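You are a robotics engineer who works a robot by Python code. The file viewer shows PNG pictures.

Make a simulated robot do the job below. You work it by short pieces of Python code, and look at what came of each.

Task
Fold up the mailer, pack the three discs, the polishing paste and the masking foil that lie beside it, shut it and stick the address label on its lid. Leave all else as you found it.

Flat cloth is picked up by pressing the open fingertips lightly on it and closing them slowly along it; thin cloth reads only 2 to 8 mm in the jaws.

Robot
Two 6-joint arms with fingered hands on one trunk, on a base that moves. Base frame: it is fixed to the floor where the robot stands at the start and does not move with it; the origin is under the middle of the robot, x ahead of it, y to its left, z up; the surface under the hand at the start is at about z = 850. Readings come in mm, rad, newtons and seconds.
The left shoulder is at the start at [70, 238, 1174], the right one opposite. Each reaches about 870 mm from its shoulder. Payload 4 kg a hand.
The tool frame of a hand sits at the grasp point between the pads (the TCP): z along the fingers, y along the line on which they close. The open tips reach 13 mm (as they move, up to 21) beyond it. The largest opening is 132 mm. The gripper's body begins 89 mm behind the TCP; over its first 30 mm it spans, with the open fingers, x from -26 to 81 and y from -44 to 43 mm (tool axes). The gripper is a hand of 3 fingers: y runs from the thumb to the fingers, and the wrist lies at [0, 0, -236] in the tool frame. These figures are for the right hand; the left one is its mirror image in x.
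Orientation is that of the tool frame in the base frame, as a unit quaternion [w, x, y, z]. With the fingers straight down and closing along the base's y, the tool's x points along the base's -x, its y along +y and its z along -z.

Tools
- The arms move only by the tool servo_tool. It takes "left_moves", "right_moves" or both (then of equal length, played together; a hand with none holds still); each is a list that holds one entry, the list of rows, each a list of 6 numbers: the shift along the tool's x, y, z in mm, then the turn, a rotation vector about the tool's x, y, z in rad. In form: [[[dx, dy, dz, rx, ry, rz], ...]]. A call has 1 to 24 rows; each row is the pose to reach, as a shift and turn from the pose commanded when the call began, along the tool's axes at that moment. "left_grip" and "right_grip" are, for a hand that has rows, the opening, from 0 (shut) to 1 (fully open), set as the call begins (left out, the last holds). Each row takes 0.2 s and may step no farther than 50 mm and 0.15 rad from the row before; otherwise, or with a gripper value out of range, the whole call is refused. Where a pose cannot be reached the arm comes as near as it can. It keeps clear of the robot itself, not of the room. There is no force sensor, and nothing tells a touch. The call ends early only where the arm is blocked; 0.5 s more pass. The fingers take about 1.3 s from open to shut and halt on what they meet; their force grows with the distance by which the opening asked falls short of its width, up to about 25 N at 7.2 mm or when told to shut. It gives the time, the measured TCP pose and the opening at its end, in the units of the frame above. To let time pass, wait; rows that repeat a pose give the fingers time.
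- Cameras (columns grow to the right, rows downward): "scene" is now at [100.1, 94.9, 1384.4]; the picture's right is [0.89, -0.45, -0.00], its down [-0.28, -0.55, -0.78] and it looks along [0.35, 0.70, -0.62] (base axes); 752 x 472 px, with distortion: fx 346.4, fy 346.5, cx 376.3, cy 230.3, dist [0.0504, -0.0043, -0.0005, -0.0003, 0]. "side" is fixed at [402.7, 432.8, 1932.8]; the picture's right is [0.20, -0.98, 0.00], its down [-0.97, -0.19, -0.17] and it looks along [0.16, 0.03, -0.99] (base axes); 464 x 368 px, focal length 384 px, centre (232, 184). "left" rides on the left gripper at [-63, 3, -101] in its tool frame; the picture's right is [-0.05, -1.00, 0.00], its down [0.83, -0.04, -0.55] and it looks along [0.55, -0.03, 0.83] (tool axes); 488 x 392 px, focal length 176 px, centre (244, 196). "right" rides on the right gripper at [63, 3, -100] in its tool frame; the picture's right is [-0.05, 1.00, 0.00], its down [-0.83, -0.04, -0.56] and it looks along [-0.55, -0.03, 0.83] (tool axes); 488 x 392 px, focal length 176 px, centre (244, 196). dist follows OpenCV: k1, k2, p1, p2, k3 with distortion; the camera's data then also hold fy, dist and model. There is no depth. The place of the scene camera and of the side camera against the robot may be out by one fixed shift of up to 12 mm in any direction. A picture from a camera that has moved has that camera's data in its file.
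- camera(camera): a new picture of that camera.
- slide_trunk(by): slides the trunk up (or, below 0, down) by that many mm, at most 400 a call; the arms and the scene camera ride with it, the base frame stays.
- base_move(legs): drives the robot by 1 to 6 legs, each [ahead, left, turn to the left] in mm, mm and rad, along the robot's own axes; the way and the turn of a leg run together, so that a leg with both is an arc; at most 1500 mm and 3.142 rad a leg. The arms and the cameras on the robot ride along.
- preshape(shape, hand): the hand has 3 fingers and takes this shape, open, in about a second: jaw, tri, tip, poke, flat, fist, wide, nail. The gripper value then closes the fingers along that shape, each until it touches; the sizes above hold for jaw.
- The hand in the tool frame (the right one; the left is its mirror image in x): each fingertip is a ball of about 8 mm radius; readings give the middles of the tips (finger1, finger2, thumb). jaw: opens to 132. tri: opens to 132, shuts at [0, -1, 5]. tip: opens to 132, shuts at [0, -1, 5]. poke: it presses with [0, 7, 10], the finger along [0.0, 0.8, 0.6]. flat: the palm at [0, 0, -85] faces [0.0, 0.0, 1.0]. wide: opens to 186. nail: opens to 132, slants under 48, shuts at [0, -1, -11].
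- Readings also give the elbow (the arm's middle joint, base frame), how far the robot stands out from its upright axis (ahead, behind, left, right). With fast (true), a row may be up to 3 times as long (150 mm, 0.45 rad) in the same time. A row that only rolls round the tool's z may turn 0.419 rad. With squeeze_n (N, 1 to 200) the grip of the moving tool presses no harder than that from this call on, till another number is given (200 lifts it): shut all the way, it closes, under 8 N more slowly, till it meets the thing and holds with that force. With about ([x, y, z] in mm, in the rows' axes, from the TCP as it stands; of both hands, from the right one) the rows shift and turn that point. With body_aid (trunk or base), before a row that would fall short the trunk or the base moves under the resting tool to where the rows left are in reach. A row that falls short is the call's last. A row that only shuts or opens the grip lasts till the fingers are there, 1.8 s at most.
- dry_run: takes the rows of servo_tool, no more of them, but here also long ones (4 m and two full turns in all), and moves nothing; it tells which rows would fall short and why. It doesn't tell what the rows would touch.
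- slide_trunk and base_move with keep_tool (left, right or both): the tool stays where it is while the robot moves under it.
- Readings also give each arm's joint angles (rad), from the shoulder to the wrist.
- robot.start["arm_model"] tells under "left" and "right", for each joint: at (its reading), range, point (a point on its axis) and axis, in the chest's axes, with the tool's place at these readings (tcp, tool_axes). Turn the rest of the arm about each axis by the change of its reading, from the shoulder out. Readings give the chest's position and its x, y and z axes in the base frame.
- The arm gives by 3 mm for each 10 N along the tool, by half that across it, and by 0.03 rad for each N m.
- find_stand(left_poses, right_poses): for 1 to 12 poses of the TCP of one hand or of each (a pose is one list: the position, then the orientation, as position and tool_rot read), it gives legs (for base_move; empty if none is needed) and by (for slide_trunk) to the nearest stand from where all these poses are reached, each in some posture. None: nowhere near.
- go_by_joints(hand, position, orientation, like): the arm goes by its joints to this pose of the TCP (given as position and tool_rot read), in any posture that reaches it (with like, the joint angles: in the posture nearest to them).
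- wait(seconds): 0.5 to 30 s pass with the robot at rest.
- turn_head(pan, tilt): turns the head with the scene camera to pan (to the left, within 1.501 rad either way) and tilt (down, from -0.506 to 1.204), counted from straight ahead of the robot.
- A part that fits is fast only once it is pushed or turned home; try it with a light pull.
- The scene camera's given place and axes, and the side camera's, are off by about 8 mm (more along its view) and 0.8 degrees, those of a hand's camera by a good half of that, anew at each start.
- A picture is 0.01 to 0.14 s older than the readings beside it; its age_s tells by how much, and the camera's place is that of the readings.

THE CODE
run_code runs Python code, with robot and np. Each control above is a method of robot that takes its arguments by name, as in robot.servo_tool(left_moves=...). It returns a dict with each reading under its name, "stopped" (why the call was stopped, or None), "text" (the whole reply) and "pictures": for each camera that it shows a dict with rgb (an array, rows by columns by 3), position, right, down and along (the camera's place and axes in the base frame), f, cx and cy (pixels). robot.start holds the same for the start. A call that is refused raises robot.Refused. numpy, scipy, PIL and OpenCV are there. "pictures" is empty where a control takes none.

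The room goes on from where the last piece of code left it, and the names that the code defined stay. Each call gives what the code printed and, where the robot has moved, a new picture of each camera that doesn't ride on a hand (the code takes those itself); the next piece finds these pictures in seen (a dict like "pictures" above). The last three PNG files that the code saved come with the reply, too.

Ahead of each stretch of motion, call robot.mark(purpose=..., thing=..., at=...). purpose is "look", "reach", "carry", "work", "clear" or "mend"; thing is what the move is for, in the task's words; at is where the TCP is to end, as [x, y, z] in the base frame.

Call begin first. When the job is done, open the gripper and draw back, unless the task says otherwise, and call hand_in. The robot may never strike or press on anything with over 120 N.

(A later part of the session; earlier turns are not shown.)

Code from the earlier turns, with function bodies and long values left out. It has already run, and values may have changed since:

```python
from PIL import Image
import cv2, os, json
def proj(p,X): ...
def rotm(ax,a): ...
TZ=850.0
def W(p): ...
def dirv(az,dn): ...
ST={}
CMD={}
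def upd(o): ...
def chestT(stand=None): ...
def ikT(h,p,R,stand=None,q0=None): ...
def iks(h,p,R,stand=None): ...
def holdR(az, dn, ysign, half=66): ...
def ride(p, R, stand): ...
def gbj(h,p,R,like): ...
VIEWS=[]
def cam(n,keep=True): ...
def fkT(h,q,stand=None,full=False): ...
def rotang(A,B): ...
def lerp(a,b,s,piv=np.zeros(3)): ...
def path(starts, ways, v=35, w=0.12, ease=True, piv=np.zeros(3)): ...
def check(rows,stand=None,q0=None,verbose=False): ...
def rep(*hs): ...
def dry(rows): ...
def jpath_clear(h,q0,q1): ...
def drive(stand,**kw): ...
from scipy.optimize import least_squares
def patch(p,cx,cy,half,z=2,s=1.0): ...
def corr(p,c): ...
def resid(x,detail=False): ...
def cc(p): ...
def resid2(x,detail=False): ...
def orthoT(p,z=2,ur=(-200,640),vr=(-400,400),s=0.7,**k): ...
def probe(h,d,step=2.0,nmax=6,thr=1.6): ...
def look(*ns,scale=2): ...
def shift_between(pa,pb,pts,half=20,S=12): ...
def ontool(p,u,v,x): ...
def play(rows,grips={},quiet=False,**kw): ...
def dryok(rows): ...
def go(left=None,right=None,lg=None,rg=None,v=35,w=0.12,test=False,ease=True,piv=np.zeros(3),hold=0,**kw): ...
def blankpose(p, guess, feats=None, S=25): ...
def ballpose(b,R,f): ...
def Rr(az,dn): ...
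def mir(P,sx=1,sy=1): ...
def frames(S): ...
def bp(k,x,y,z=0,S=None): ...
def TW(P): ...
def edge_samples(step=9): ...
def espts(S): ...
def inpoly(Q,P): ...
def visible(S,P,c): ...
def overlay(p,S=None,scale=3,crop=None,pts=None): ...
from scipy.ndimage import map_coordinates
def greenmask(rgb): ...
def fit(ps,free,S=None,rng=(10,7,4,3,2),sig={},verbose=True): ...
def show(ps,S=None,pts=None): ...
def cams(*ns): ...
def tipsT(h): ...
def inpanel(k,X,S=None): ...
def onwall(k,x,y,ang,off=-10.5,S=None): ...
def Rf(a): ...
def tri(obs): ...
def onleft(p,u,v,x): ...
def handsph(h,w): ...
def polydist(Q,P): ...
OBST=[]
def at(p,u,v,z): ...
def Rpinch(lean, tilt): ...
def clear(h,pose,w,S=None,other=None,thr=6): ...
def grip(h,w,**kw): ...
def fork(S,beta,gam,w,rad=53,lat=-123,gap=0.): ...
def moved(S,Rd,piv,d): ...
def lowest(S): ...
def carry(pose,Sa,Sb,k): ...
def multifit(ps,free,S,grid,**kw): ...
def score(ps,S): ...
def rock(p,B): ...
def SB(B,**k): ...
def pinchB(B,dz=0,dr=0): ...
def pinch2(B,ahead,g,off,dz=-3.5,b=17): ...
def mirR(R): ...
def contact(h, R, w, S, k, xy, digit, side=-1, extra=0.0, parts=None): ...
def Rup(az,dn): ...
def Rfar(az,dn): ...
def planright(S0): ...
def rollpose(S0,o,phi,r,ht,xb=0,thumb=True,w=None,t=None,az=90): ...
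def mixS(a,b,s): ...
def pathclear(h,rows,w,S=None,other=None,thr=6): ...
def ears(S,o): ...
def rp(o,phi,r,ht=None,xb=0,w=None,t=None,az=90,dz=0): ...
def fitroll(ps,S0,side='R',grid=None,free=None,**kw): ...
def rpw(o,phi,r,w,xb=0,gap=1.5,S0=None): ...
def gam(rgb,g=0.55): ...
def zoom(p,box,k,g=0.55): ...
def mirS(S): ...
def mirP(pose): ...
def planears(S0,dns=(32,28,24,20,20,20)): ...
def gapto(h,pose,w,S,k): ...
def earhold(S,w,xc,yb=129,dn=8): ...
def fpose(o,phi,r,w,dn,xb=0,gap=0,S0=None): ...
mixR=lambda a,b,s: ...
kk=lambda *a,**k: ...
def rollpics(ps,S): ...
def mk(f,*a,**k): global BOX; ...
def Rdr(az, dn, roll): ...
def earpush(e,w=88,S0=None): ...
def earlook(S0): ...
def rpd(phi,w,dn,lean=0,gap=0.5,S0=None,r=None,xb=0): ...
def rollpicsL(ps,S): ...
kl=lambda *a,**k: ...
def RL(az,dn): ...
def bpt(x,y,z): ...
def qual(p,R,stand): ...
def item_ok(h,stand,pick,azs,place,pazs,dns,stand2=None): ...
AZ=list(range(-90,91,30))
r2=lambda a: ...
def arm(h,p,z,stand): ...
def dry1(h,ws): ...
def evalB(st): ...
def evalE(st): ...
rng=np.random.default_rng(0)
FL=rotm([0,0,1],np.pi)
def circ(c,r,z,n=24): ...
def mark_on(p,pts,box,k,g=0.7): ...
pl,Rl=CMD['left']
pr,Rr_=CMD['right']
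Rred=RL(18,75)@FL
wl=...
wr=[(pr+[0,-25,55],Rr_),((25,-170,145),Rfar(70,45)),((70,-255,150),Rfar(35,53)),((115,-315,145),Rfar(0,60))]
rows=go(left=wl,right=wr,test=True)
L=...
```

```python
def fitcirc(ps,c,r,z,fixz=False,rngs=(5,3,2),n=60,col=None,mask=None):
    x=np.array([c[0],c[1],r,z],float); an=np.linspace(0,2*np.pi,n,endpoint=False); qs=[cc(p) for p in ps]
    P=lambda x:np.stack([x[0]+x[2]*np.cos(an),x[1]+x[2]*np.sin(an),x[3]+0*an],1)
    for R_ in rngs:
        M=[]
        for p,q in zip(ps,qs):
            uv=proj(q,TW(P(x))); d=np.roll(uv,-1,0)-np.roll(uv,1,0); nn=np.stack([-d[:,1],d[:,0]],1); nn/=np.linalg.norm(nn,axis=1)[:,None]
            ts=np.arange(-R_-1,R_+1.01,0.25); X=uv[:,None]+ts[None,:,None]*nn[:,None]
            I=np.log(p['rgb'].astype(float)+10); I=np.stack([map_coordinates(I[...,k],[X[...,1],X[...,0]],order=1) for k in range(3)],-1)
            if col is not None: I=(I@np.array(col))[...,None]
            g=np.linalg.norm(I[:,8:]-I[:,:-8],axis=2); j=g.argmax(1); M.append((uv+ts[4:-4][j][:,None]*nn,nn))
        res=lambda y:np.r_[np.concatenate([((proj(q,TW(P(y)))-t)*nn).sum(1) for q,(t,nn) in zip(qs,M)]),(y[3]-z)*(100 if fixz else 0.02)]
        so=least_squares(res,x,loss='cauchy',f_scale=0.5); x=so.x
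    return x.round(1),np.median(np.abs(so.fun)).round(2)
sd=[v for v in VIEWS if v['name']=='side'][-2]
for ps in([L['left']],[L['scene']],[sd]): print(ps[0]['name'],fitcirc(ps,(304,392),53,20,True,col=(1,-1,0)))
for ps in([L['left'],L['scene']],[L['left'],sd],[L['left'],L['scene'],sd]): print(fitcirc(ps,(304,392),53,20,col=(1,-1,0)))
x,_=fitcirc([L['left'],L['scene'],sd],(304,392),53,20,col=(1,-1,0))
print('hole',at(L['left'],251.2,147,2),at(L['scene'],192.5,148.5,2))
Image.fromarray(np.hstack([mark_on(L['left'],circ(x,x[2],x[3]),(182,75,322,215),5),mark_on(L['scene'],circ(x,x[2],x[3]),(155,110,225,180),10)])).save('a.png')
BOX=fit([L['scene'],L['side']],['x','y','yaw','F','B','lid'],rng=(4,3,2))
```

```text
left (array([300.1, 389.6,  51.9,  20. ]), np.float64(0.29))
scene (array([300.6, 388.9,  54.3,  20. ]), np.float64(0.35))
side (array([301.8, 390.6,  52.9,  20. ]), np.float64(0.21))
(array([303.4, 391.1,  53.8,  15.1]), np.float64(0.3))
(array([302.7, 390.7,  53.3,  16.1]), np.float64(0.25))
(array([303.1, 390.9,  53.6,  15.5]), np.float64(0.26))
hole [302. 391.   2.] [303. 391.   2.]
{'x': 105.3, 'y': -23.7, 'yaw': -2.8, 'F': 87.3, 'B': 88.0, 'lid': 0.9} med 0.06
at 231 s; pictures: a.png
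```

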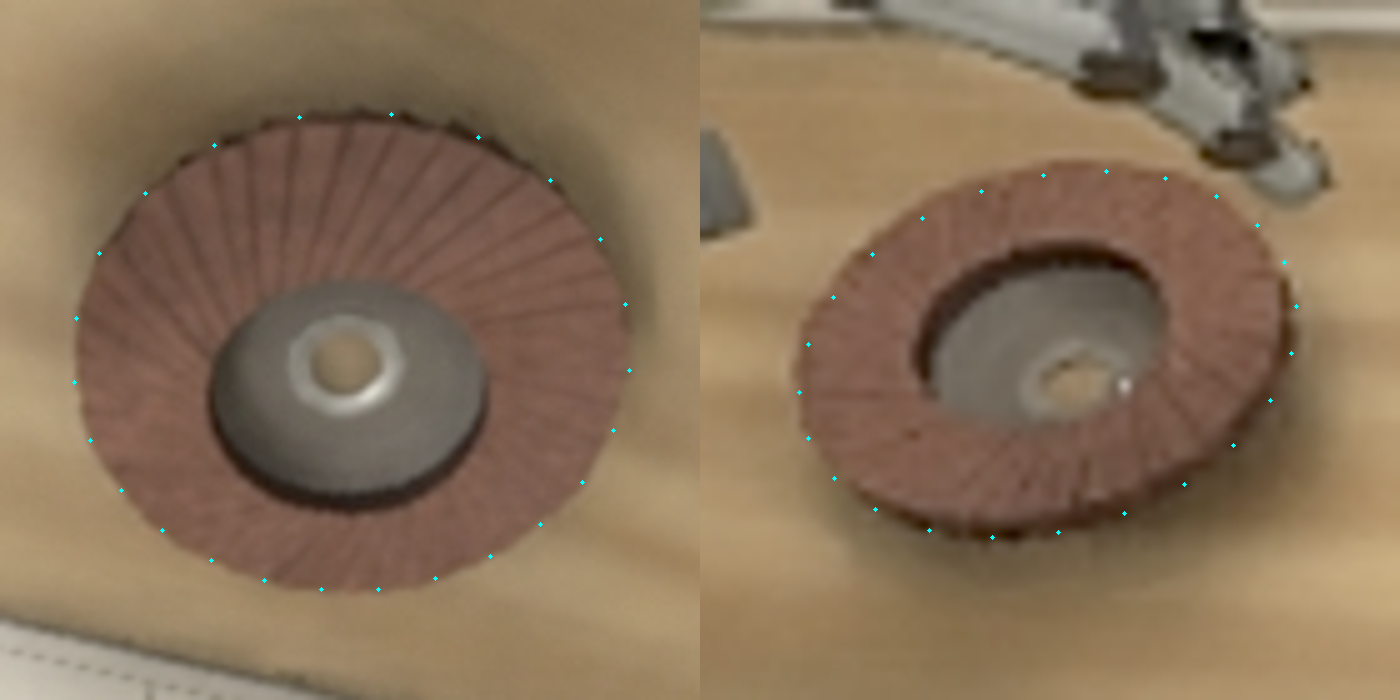

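```python
pg=np.array([300.8,392.2,17.0])
robot.mark(purpose='reach',thing='red disc',at=W(pg).tolist())
go(left=[(pg+[-3,-1,30],Rred),(pg,Rred)],v=25)
grip('left',0,squeeze_n=18); rep('left'); print(tipsT('left').round(1))
L=look('left')
def evalB(st):
    return dict(red=item_ok('left',st,None,AZ,bpt(0,-5,17),(60,75,87),(75,)),black=item_ok('right',st,(491,-716,10),(0,10),None,AZ,(80,)))
res=[]
for X in(-260,-230,-200):
  for Y in range(-600,-420,30):
    for hd in(10,15,20,25):
        st=(X,Y,1330,hd); r=evalB(st); res.append((min(r[k][0] for k in r),st,r))
res.sort(key=lambda r:-r[0])
for r in res[:10]: print(str(r).replace('np.float64',''))
```

```text
left: t=232.7 at [301.4 391.5  15.5] dev [ 0.6 -0.7 -1.5] rot [-0.3  0.4 -0.3] w=130.7
left width 101.4 [[-12.2, 58.5, 4.5], [12.4, 57.9, 5.0], [0.0, -60.9, 4.4]] t 234.3
 left: t=234.3 at [303.6 390.8  17.2] dev [ 2.8 -1.4  0.2] rot [-0.2  0.  -0.3] w=101.4
[[311.2 331.8   9.9]
 [333.8 339.7  15.8]
 [286.2 449.2  12.7]]
((0.25), (-200, -570, 1330, 15), {'red': ((0.25), 75, 0, 60), 'black': ((0.27), 80, 10, 0)})
((0.24), (-200, -600, 1330, 15), {'red': ((0.25), 75, 0, 60), 'black': ((0.24), 80, 10, 0)})
((0.17), (-230, -600, 1330, 15), {'red': ((0.21), 75, 0, 60), 'black': ((0.17), 80, 10, 0)})
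((0.17), (-200, -480, 1330, 10), {'red': ((0.17), 75, 0, 60), 'black': ((0.32), 80, 10, 0)})
((0.16), (-200, -540, 1330, 15), {'red': ((0.16), 75, 0, 60), 'black': ((0.27), 80, 10, 0)})
((0.15), (-230, -570, 1330, 15), {'red': ((0.15), 75, 0, 60), 'black': ((0.2), 80, 10, 0)})
((0.14), (-200, -600, 1330, 20), {'red': ((0.14), 75, 0, 60), 'black': ((0.24), 80, 10, 0)})
((0.14), (-200, -570, 1330, 10), {'red': ((0.14), 75, 0, 87), 'black': ((0.19), 80, 10, 0)})
((0.14), (-200, -540, 1330, 10), {'red': ((0.14), 75, 0, 87), 'black': ((0.25), 80, 10, 0)})
((0.14), (-200, -510, 1330, 10), {'red': ((0.14), 75, 0, 75), 'black': ((0.3), 80, 10, 0)})
at 234 s; pictures: scene, side, a.png
```

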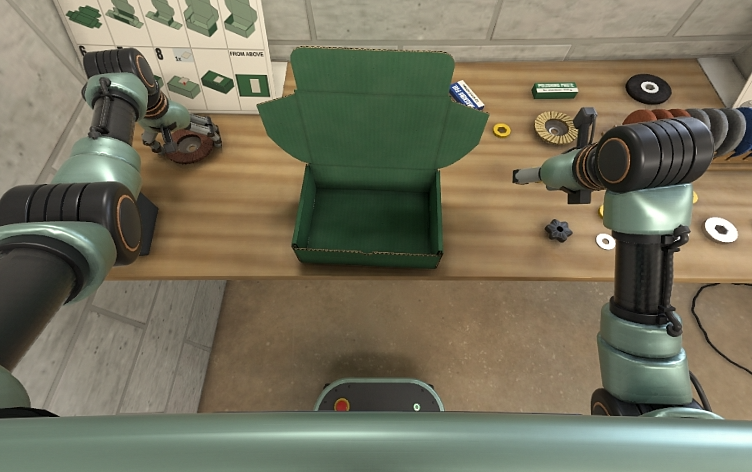

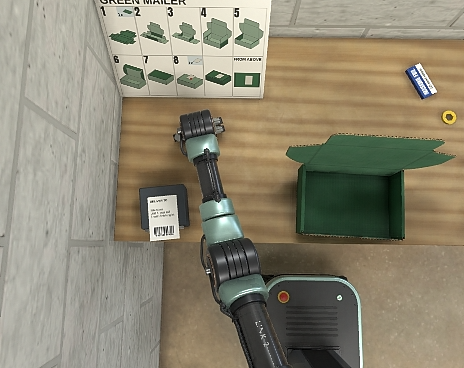

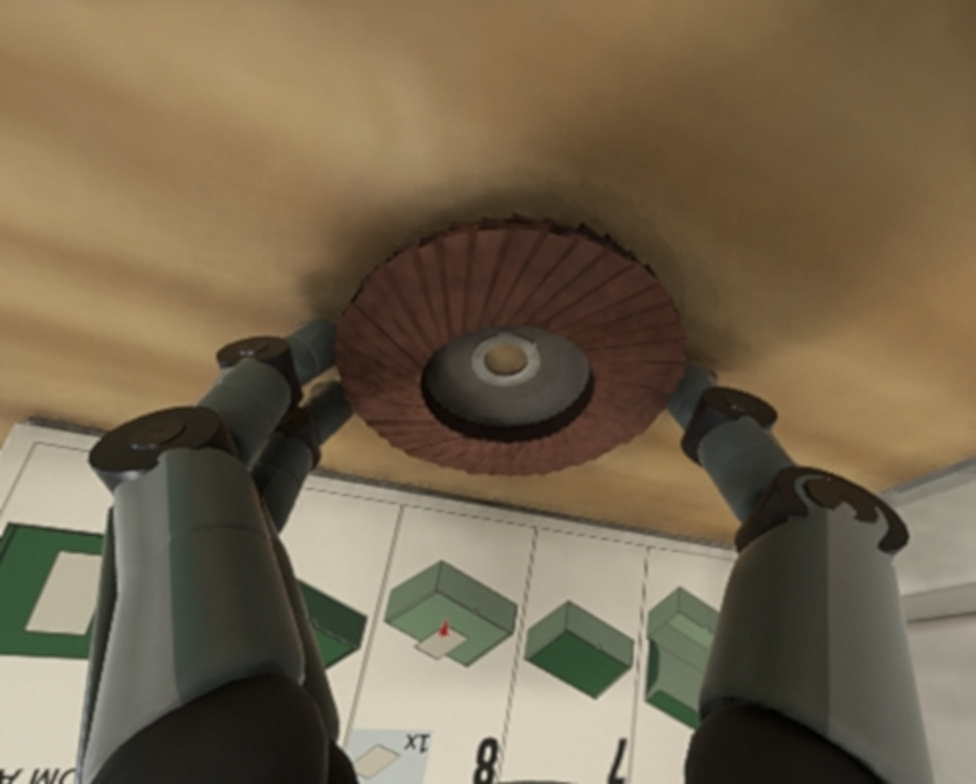

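```python
def remap(pose,s_from,s_to):
    c1,R1=chestT(s_from); c2,R2=chestT(s_to); M=R2@R1.T
    return c2+M@(np.asarray(pose[0],float)-c1),M@pose[1]
def drivepath(stand,n=20,start=None):
    c,Rc=chestT(start); hd=np.arctan2(Rc[1,0],Rc[0,0]); turn=np.radians(stand[3])-hd
    d=rotm([0,0,1],-hd)@np.array([stand[0]-c[0],stand[1]-c[1],0]); f=lambda t:np.array([[np.sin(t),-(1-np.cos(t))],[1-np.cos(t),np.sin(t)]])/turn
    v=np.linalg.solve(f(turn),d[:2]); out=[]
    for s in np.linspace(0,1,n):
        e=rotm([0,0,1],hd)[:2,:2]@(f(turn*s)@v); out.append((c[0]+e[0],c[1]+e[1],c[2]+TZ,np.degrees(hd+turn*s)))
    return out
SB=(-195,-490,1330,10)
OBST[:]=[o for o in OBST if o[0]!='red']+[('rack%d'%i,335.,-640.-60*i,70,120) for i in range(1,5)]
Rpl=RL(78,75)@FL
hov=(bpt(-28,-5,128),Rpl); carry=remap(hov,SB,None); print(carry[0])
wl=[(pg+[-15,-3,60],Rred),((225,375,120),mixR(Rred,carry[1],0.15)),carry]
wr=[(CMD['right'][0]+[0,0,35],Rfar(0,62))]
rows=go(left=wl,right=wr,test=True); pathclear('left',rows['left'][1:],101)
dp=drivepath(SB)
pathclear('left',[remap(carry,None,s) for s in dp],101,thr=20); print('-'); pathclear('right',[remap(wr[0],None,s) for s in dp],32,thr=30)
print(remap(wr[0],None,SB)[0],[remap(carry,None,s)[0].round() for s in dp[::4]])
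print(ikT('left',bpt(0,-5,19),Rpl,SB,[0,0.5,0,1.8,0.5,-1.5,-0.5]),clear('left',(bpt(0,-5,19),Rpl),120,thr=12))
```

```text
[-21.98748465 361.04708935 129.60493419]
 check left: n=13 err=0.2 margin=0.09 jump=0.25 end=[-0.26, 1.13, 0.0, 2.32, 0.82, -1.74, 0.25]
 check right: n=13 err=0.0 margin=0.09 jump=0.01 end=[0.15, 0.21, 0.0, 2.27, 0.2, -1.92, 1.71]
-
[ 329.72158422 -669.12160077  180.65892384] [array([-21., 361., 130.]), array([ -6., 278., 130.]), array([ 12., 195., 130.]), array([ 33., 114., 130.]), array([ 57.,  33., 130.])]
(array([-0.19567276,  0.56380173,  0.        ,  2.04007498,  0.30388115,
       -1.73434387, -0.18275657]), np.float64(0.012006656462715955)) [('base', 'f1tip', 2.0), ('B', 'f2tip', 10.5), ('table', 'f1tip', 4.6)]
at 234 s; pictures: scene, side
```

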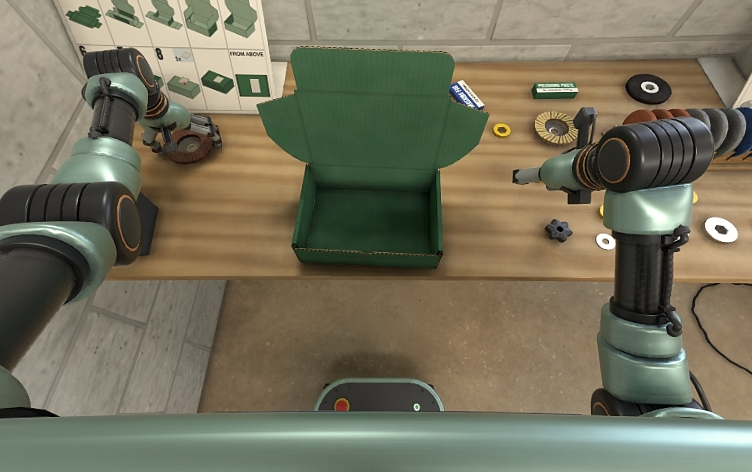

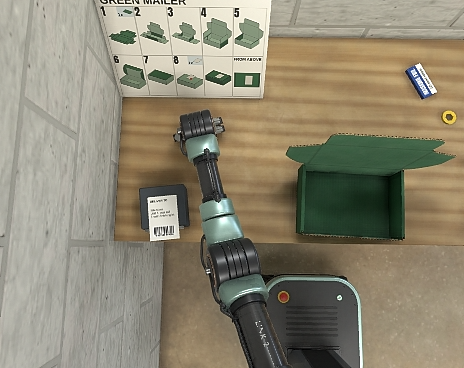

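```python
robot.mark(purpose='carry',thing='red disc',at=W(bpt(0,-5,19)).tolist())
play(rows)
pA=cam('left')
if ST['left_width']>95:
    drive(SB); rep()
L=look('left','scene','side')
```

```text
left: t=237.9 at [-23.3 362.1 127.7] dev [-1.3  1.  -1.9] rot [-0.1  0.1 -0. ] w=95.5
 right: t=237.9 at [ 114.3 -314.7  182.3] dev [-0.7  0.3  2.3] rot [-0.2  0.1  0. ] w=31.7
None [-189.5 -499.4  480.4] 10.4
 left: t=241.2 at [ 78.7 -35.5 128.6] dev [0. 0. 0.] rot [0. 0. 0.] w=95.4
 right: t=241.2 at [ 335.4 -674.2  181.8] dev [0. 0. 0.] rot [0. 0. 0.] w=31.7
at 241 s; pictures: scene, side, a.png, b.png, c.png
```

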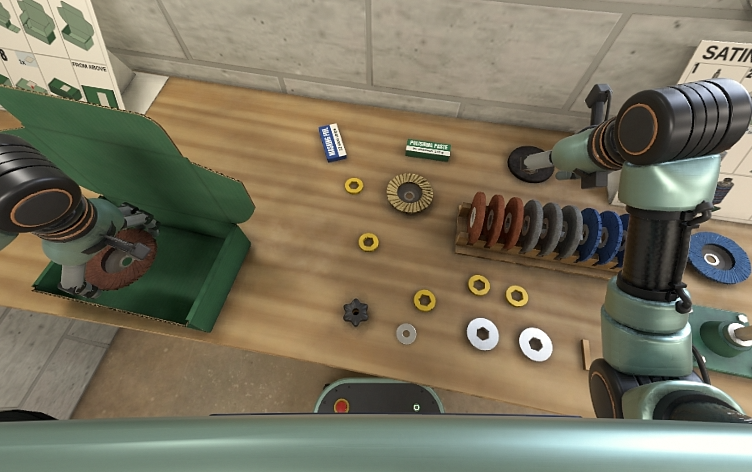

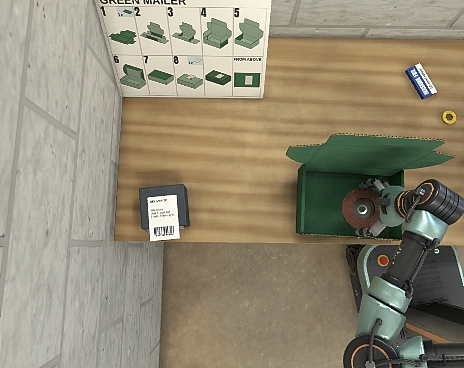

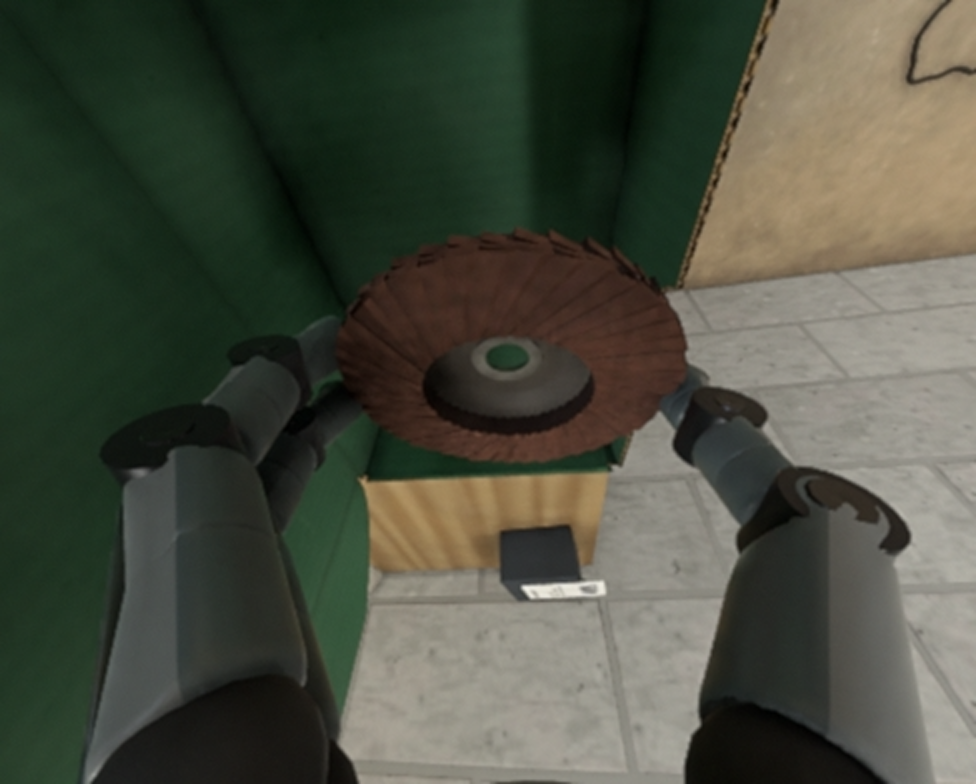

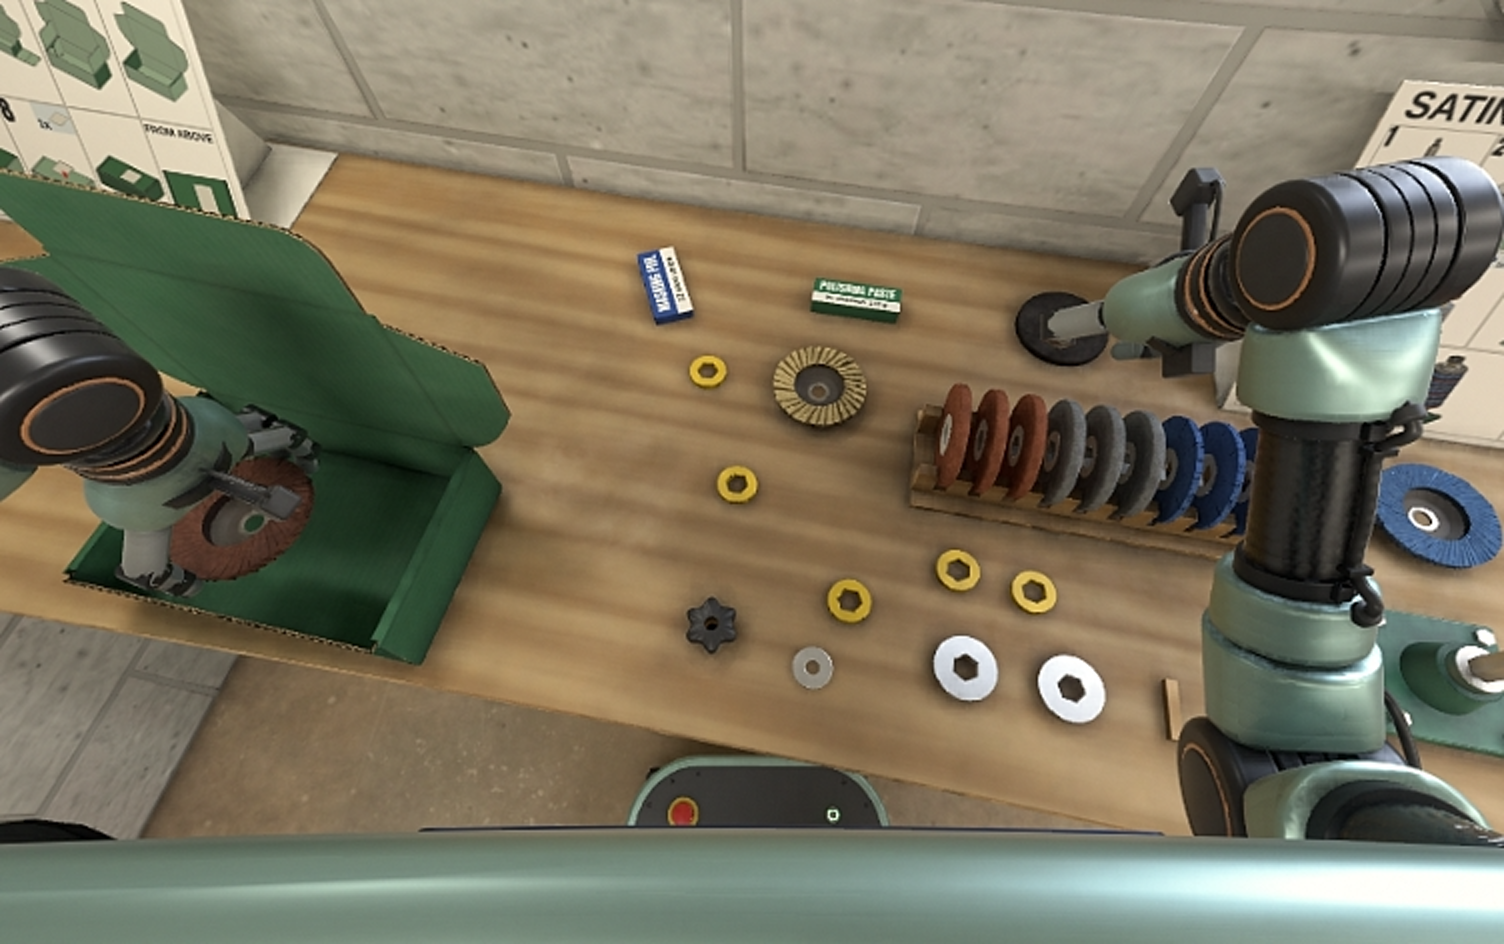

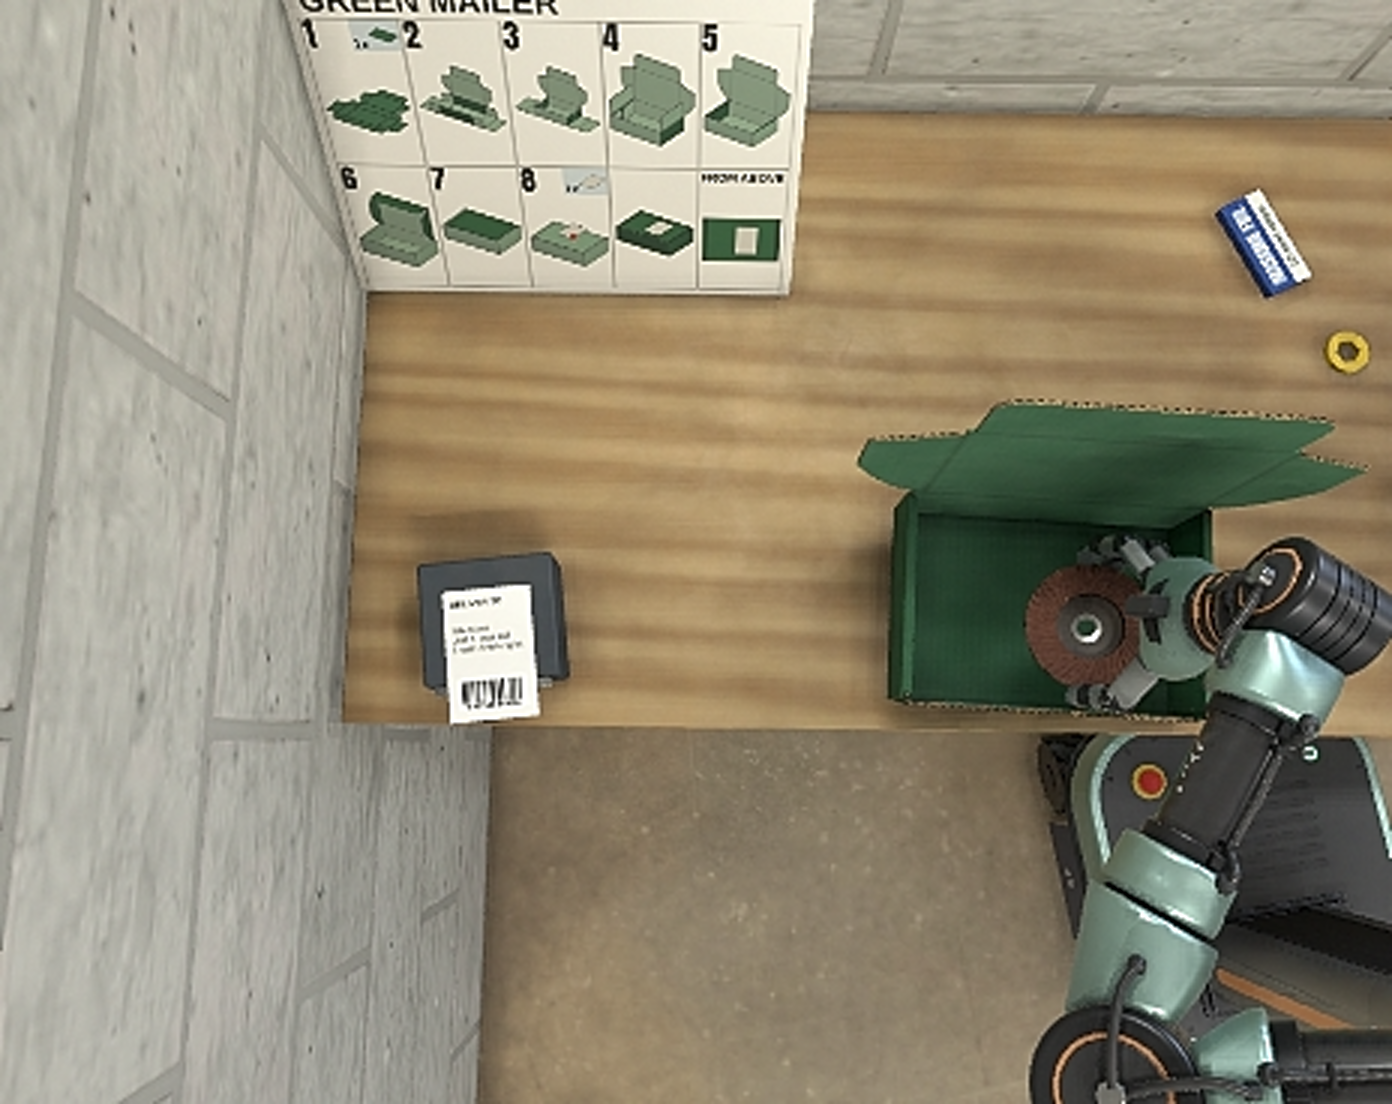

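```python
robot.mark(purpose='look',thing='discs',at=W(CMD['right'][0]).tolist())
upd(robot.turn_head(pan=-0.95,tilt=0.8))
LB=L; L=look('scene','right')
```

```text
at 243 s; pictures: scene, side, a.png, b.png
```

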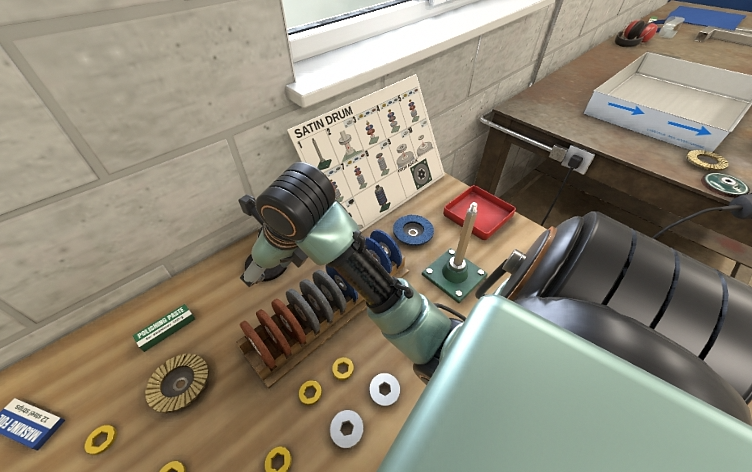

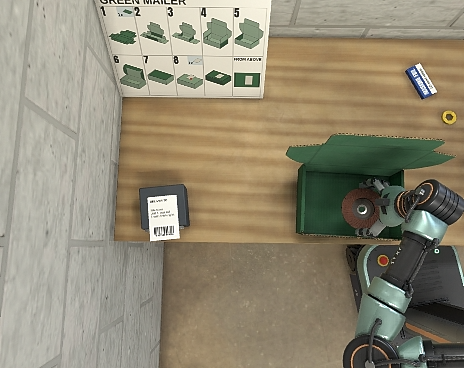

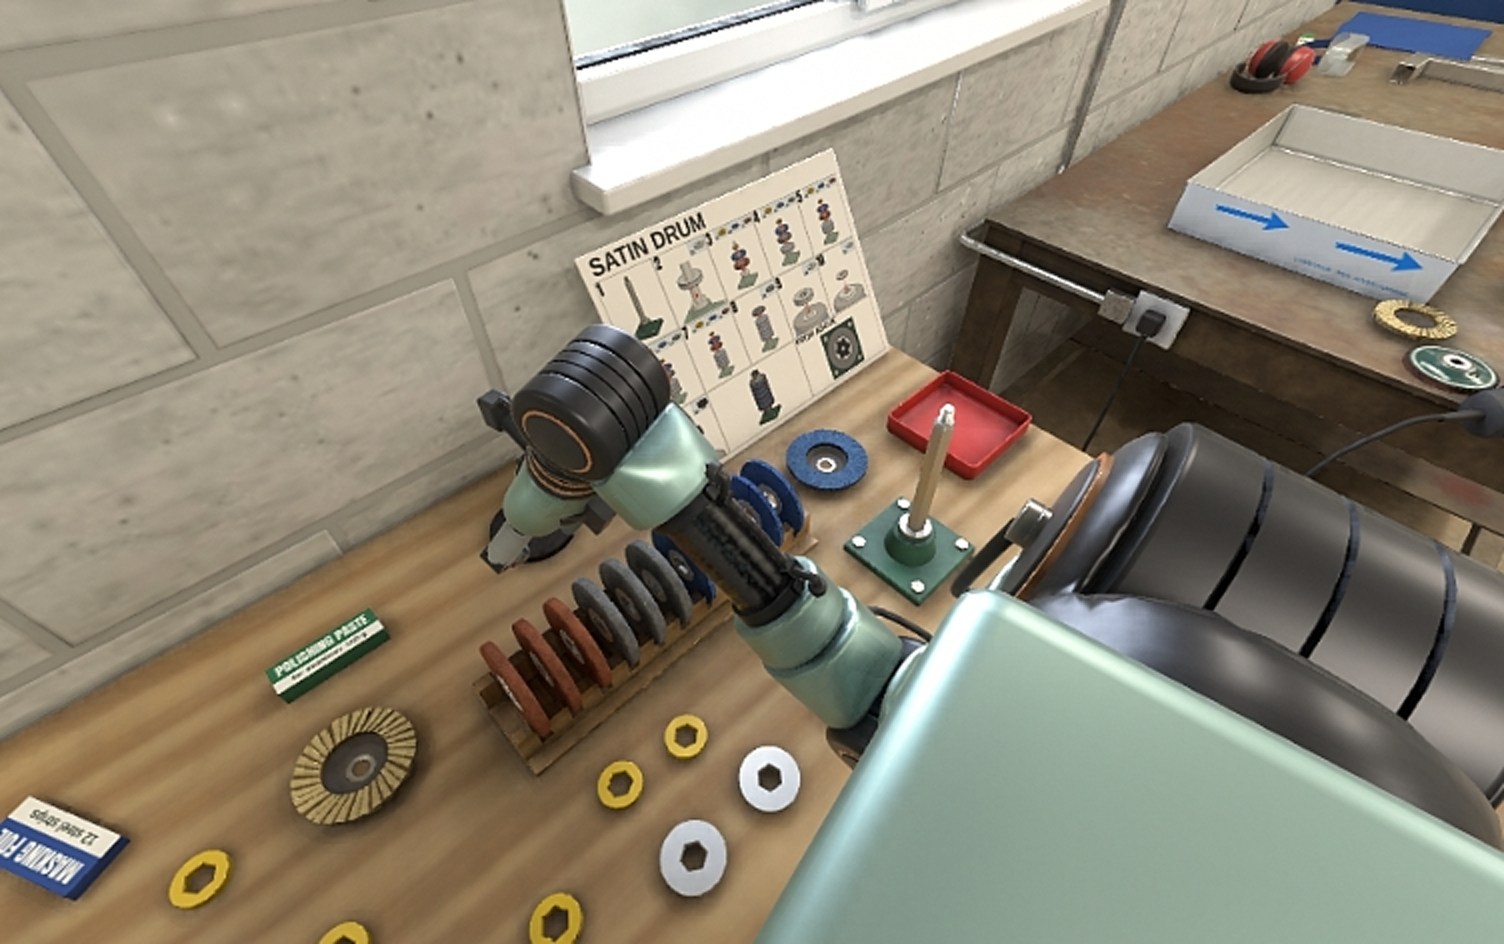

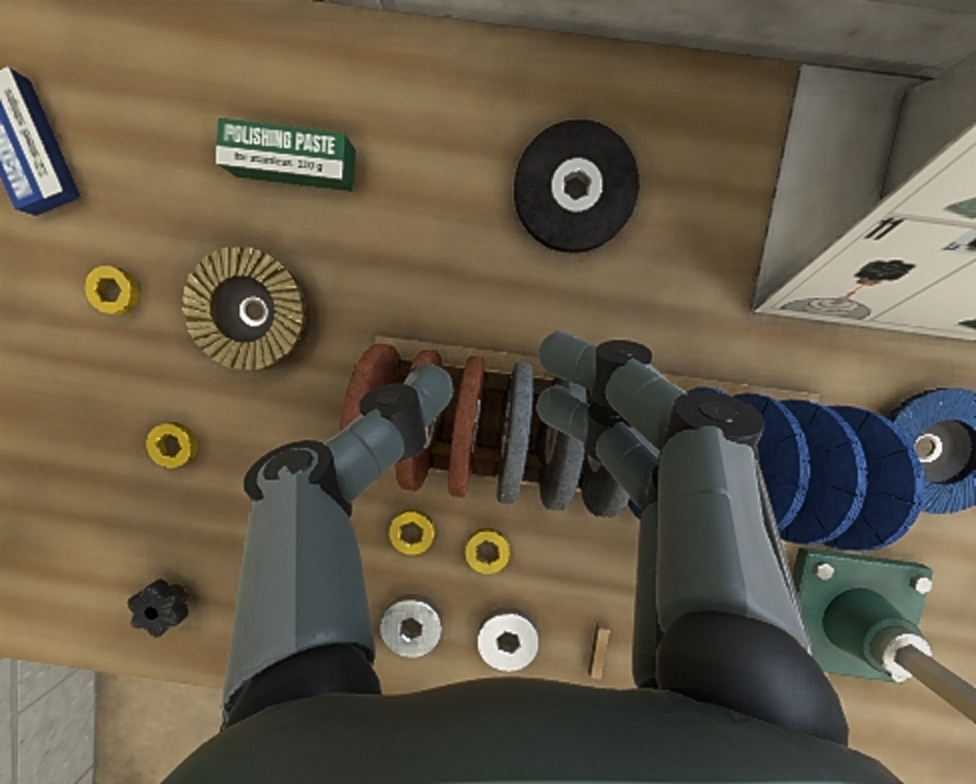

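```python
pS2=L['scene']; pS1=LB['scene']; pR=L['right']
Image.fromarray(zoom(pS2,(280,70,460,240),7,0.9)).save('a.png')
Image.fromarray(zoom(pS2,(360,170,540,320),7,0.8)).save('b.png')
print('blue',at(pS1,720,257,16),at(pS2,413,229.5,16),at(pR,475,225,16))
print('arbor base',at(pS2,456,274,5),at(pR,432,307,5),'top',tri([(pS2,473.5,205),(pS2,473.5,205.1)]) if 0 else '')
for z in(150,200,250,300): print(z,at(pS2,473.5,204,z))
print('rack end',at(pS2,408,270,5),at(pR,410,200,5),'tray',at(pS2,444,213,25),at(pS2,485,232,25),at(pS2,474,185,25))
print('sheet',at(pS2,443,176,0),at(pR,377,155,0))
print(fitcirc([pS1,pS2],at(pS1,720,257,16)[:2],53,16,col=(1,0,-1)))
print('box check',end=' '); B2=fit([pS1],['x','y','yaw'],rng=(6,4,2))
print('tan',fitcirc([pS1,pR],(358,-459),51,18))
for nm,uv in(('knob',(355.5,311)),('y1',(368.5,242)),('y2',(354,185))): print(nm,at(pS1,*uv,12))
```

```text
blue [  322. -1056.    16.] [  320. -1047.    16.] [  323. -1056.    16.]
arbor base [  160. -1021.     5.] [  164. -1035.     5.] top 
150 [  203. -1099.   150.]
200 [  177. -1045.   200.]
250 [ 152. -992.  250.]
300 [ 127. -939.  300.]
rack end [ 245. -948.    5.] [ 349. -952.    5.] tray [  299. -1145.    25.] [  183. -1166.    25.] [  313. -1301.    25.]
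sheet [  419. -1297.     0.] [ 416. -885.    0.]
(array([  310.5, -1033.5,    51.8,    33.9]), np.float64(0.31))
box check {'x': 105.4, 'y': -22.9, 'yaw': -3.1} med 0.3
tan (array([ 359.6, -461.6,   49.4,   16.5]), np.float64(0.54))
knob [  89. -400.   12.]
y1 [ 230. -396.   12.]
y2 [ 359. -338.   12.]
at 243 s; pictures: a.png, b.png
```

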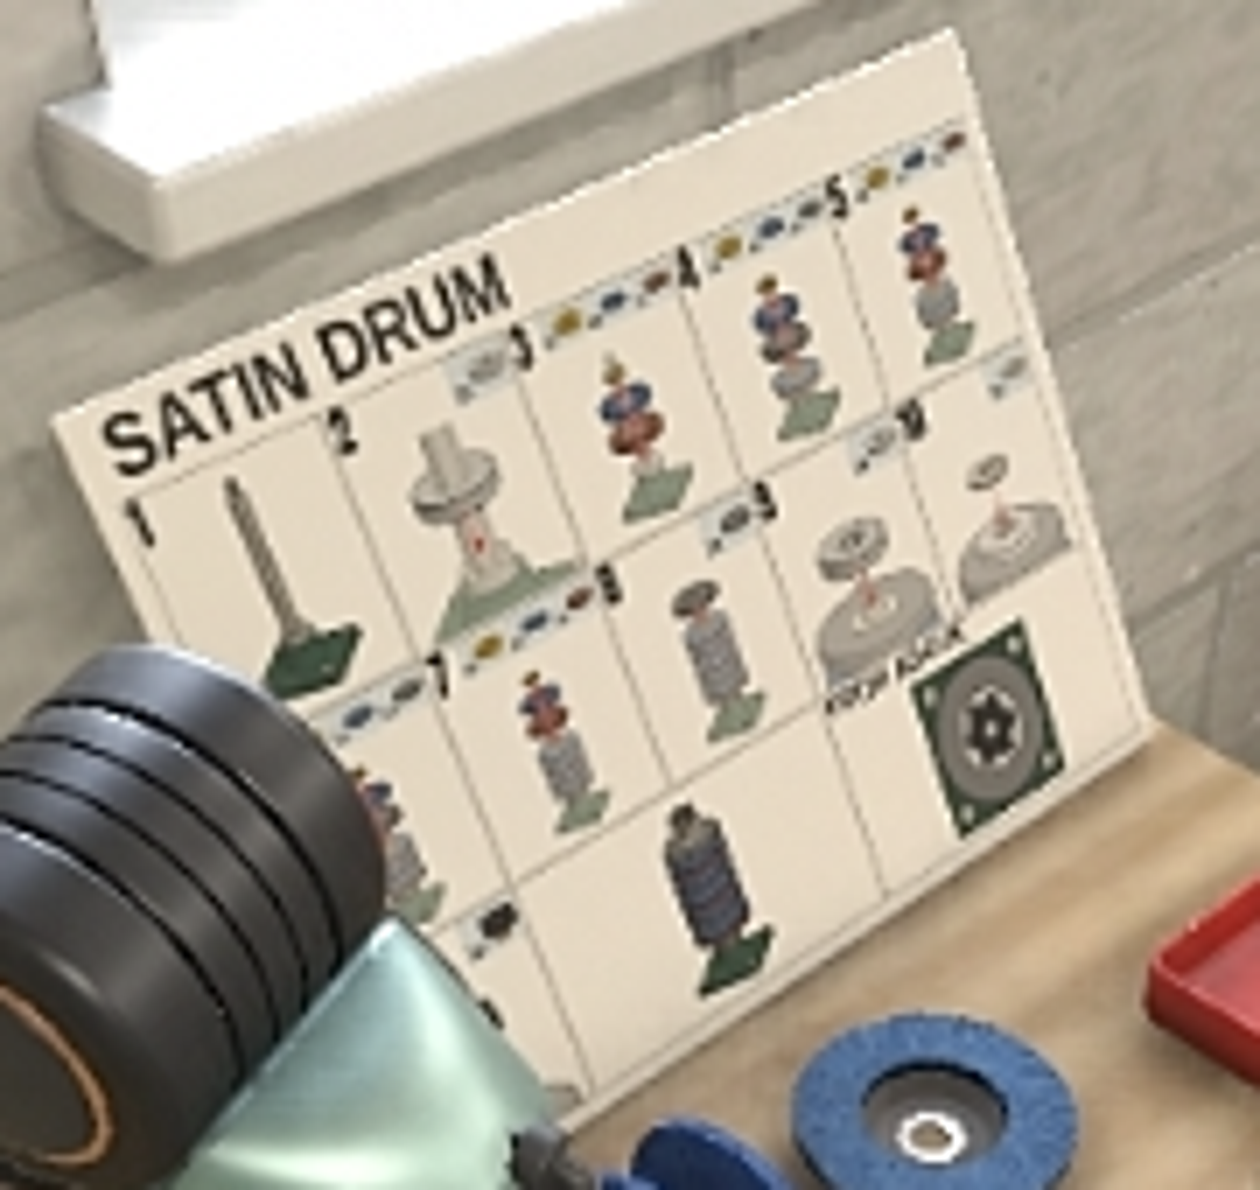

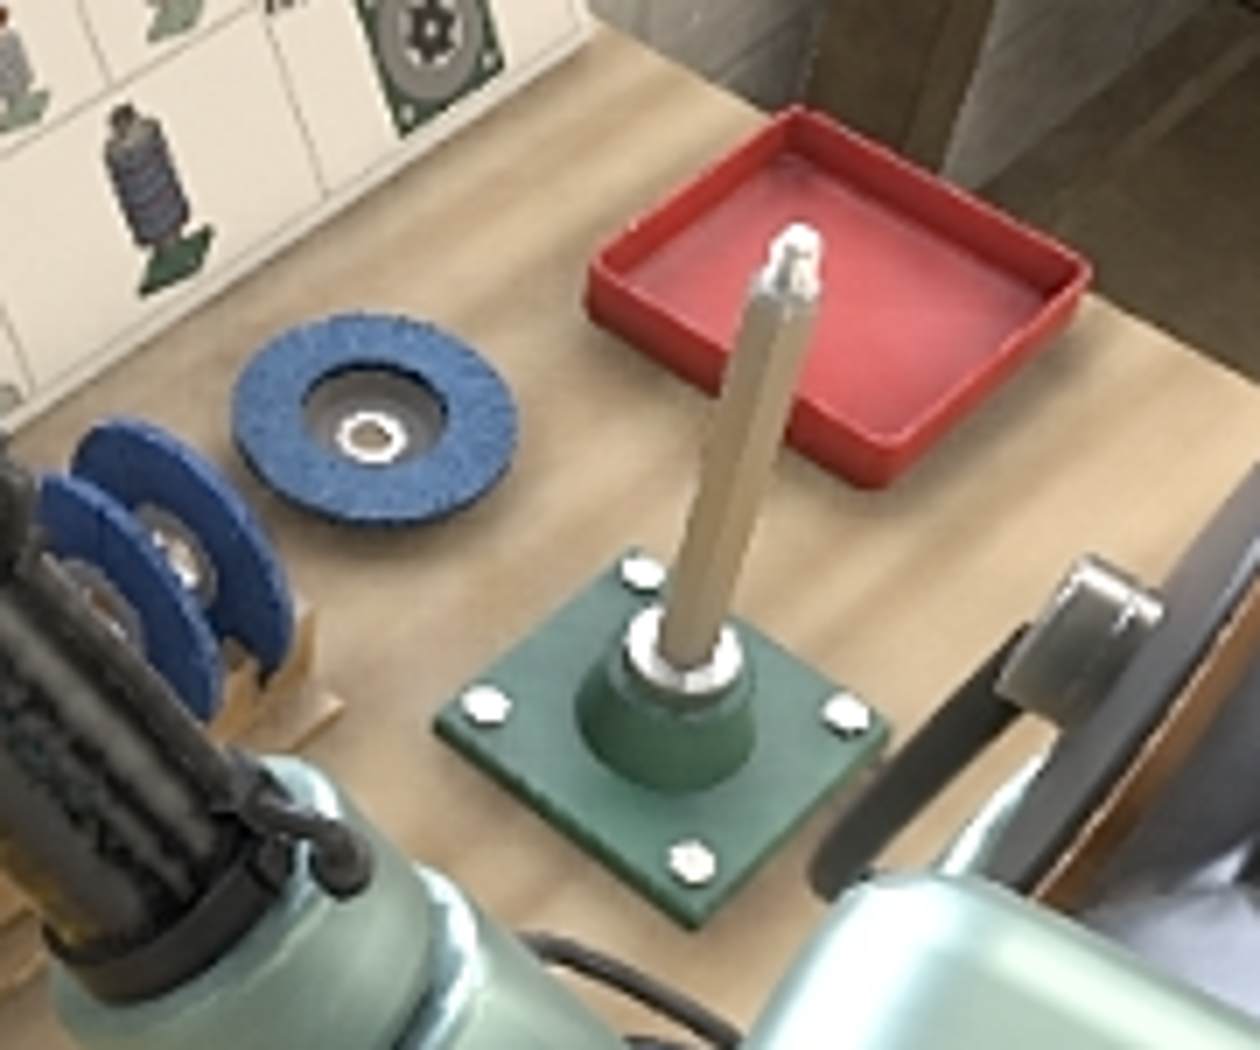

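```python
OBST[:]=[o for o in OBST if not o[0].startswith('rack')]+[('rack%d'%i,310.,-625.-50*i,58,118) for i in range(7)]+[('arbor',162.,-1028.,14,230),('arborbase',162.,-1028.,80,45),('tray',245.,-1225.,85,30)]
Rpl=RL(84,75)@FL
pp=bpt(0,-5,17.8); print(pp)
wl=[(bpt(-3,-5,100),Rpl),(pp+[0,0,18],Rpl),(pp,Rpl)]
rows=go(left=wl,v=25,test=True); pathclear('left',rows['left'],96,thr=8)
robot.mark(purpose='carry',thing='red disc',at=W(pp).tolist())
go(left=wl,v=25)
robot.mark(purpose='clear',thing='red disc',at=W(pp+[0,0,110]).tolist())
grip('left',120); print(tipsT('left').round(1))
L=look('left','side')
def segd(a,b,p):
    t=np.clip((p-a)@(b-a)/((b-a)@(b-a)),0,1); return np.linalg.norm(a+t*(b-a)-p)
c,Rc=chestT(); hd=np.degrees(np.arctan2(Rc[1,0],Rc[0,0]))
for Z in(1400,1440,1470):
  for az in(-30,-50,-70,-90):
    st=(c[0],c[1],Z,hd); p=np.array([322,-1056,17.]); z=dirv(az,77); m,q,el=arm('right',p,z,st)
    if q is not None: print(Z,az,round(m,2),q,el,'forearm-arbor',segd(el,p-236*z,np.array([162,-1028,225.])).round())
```

```text
[105.04840697 -28.67711898  19.7       ]
 check left: n=6 err=0.1 margin=0.10 jump=0.19 end=[-0.18, 0.57, 0.0, 2.01, 0.31, -1.75, -0.1]
5 [105. -29.  20.] [('base', 'f1tip', 0.8), ('table', 'f1tip', 3.4)]
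 left: t=244.4 at [104.5 -29.2  22. ] dev [-0.5 -0.5  2.3] rot [ 0.1 -0.2  0. ] w=95.2
left width 120.1 [[-12.3, 68.2, 5.7], [12.7, 68.2, 4.7], [-0.2, -69.1, 3.8]] t 246.5
[[173.1 -45.3  11.8]
 [175.5 -21.5  19.2]
 [ 37.6 -20.2  16.6]]
1400 -30 0.34 [-0.06  0.91  1.18  1.07] [ -16. -965.  353.] forearm-arbor 62.0
1400 -50 0.38 [-0.01  0.87  1.18  1.15] [  -8. -955.  344.] forearm-arbor 69.0
1400 -70 0.43 [0.07 0.82 1.14 1.25] [   6. -943.  336.] forearm-arbor 78.0
1400 -90 0.47 [0.16 0.78 1.06 1.33] [  25. -930.  331.] forearm-arbor 87.0
1440 -30 0.43 [0.03 0.81 1.02 1.01] [  -2. -941.  371.] forearm-arbor 71.0
1440 -50 0.43 [0.07 0.78 1.02 1.08] [   6. -932.  365.] forearm-arbor 80.0
1440 -70 0.37 [0.14 0.74 0.97 1.15] [  21. -920.  361.] forearm-arbor 91.0
1440 -90 0.27 [0.23 0.7  0.88 1.22] [  42. -908.  360.] forearm-arbor 104.0
1470 -30 0.25 [0.11 0.74 0.87 0.95] [  14. -922.  389.] forearm-arbor 79.0
1470 -50 0.25 [0.14 0.71 0.87 1.  ] [  21. -914.  385.] forearm-arbor 89.0
1470 -70 0.19 [0.21 0.68 0.81 1.06] [  37. -903.  384.] forearm-arbor 103.0
1470 -90 0.09 [0.32 0.65 0.7  1.11] [  61. -891.  388.] forearm-arbor 118.0
at 247 s; pictures: scene, side, a.png, b.png
```

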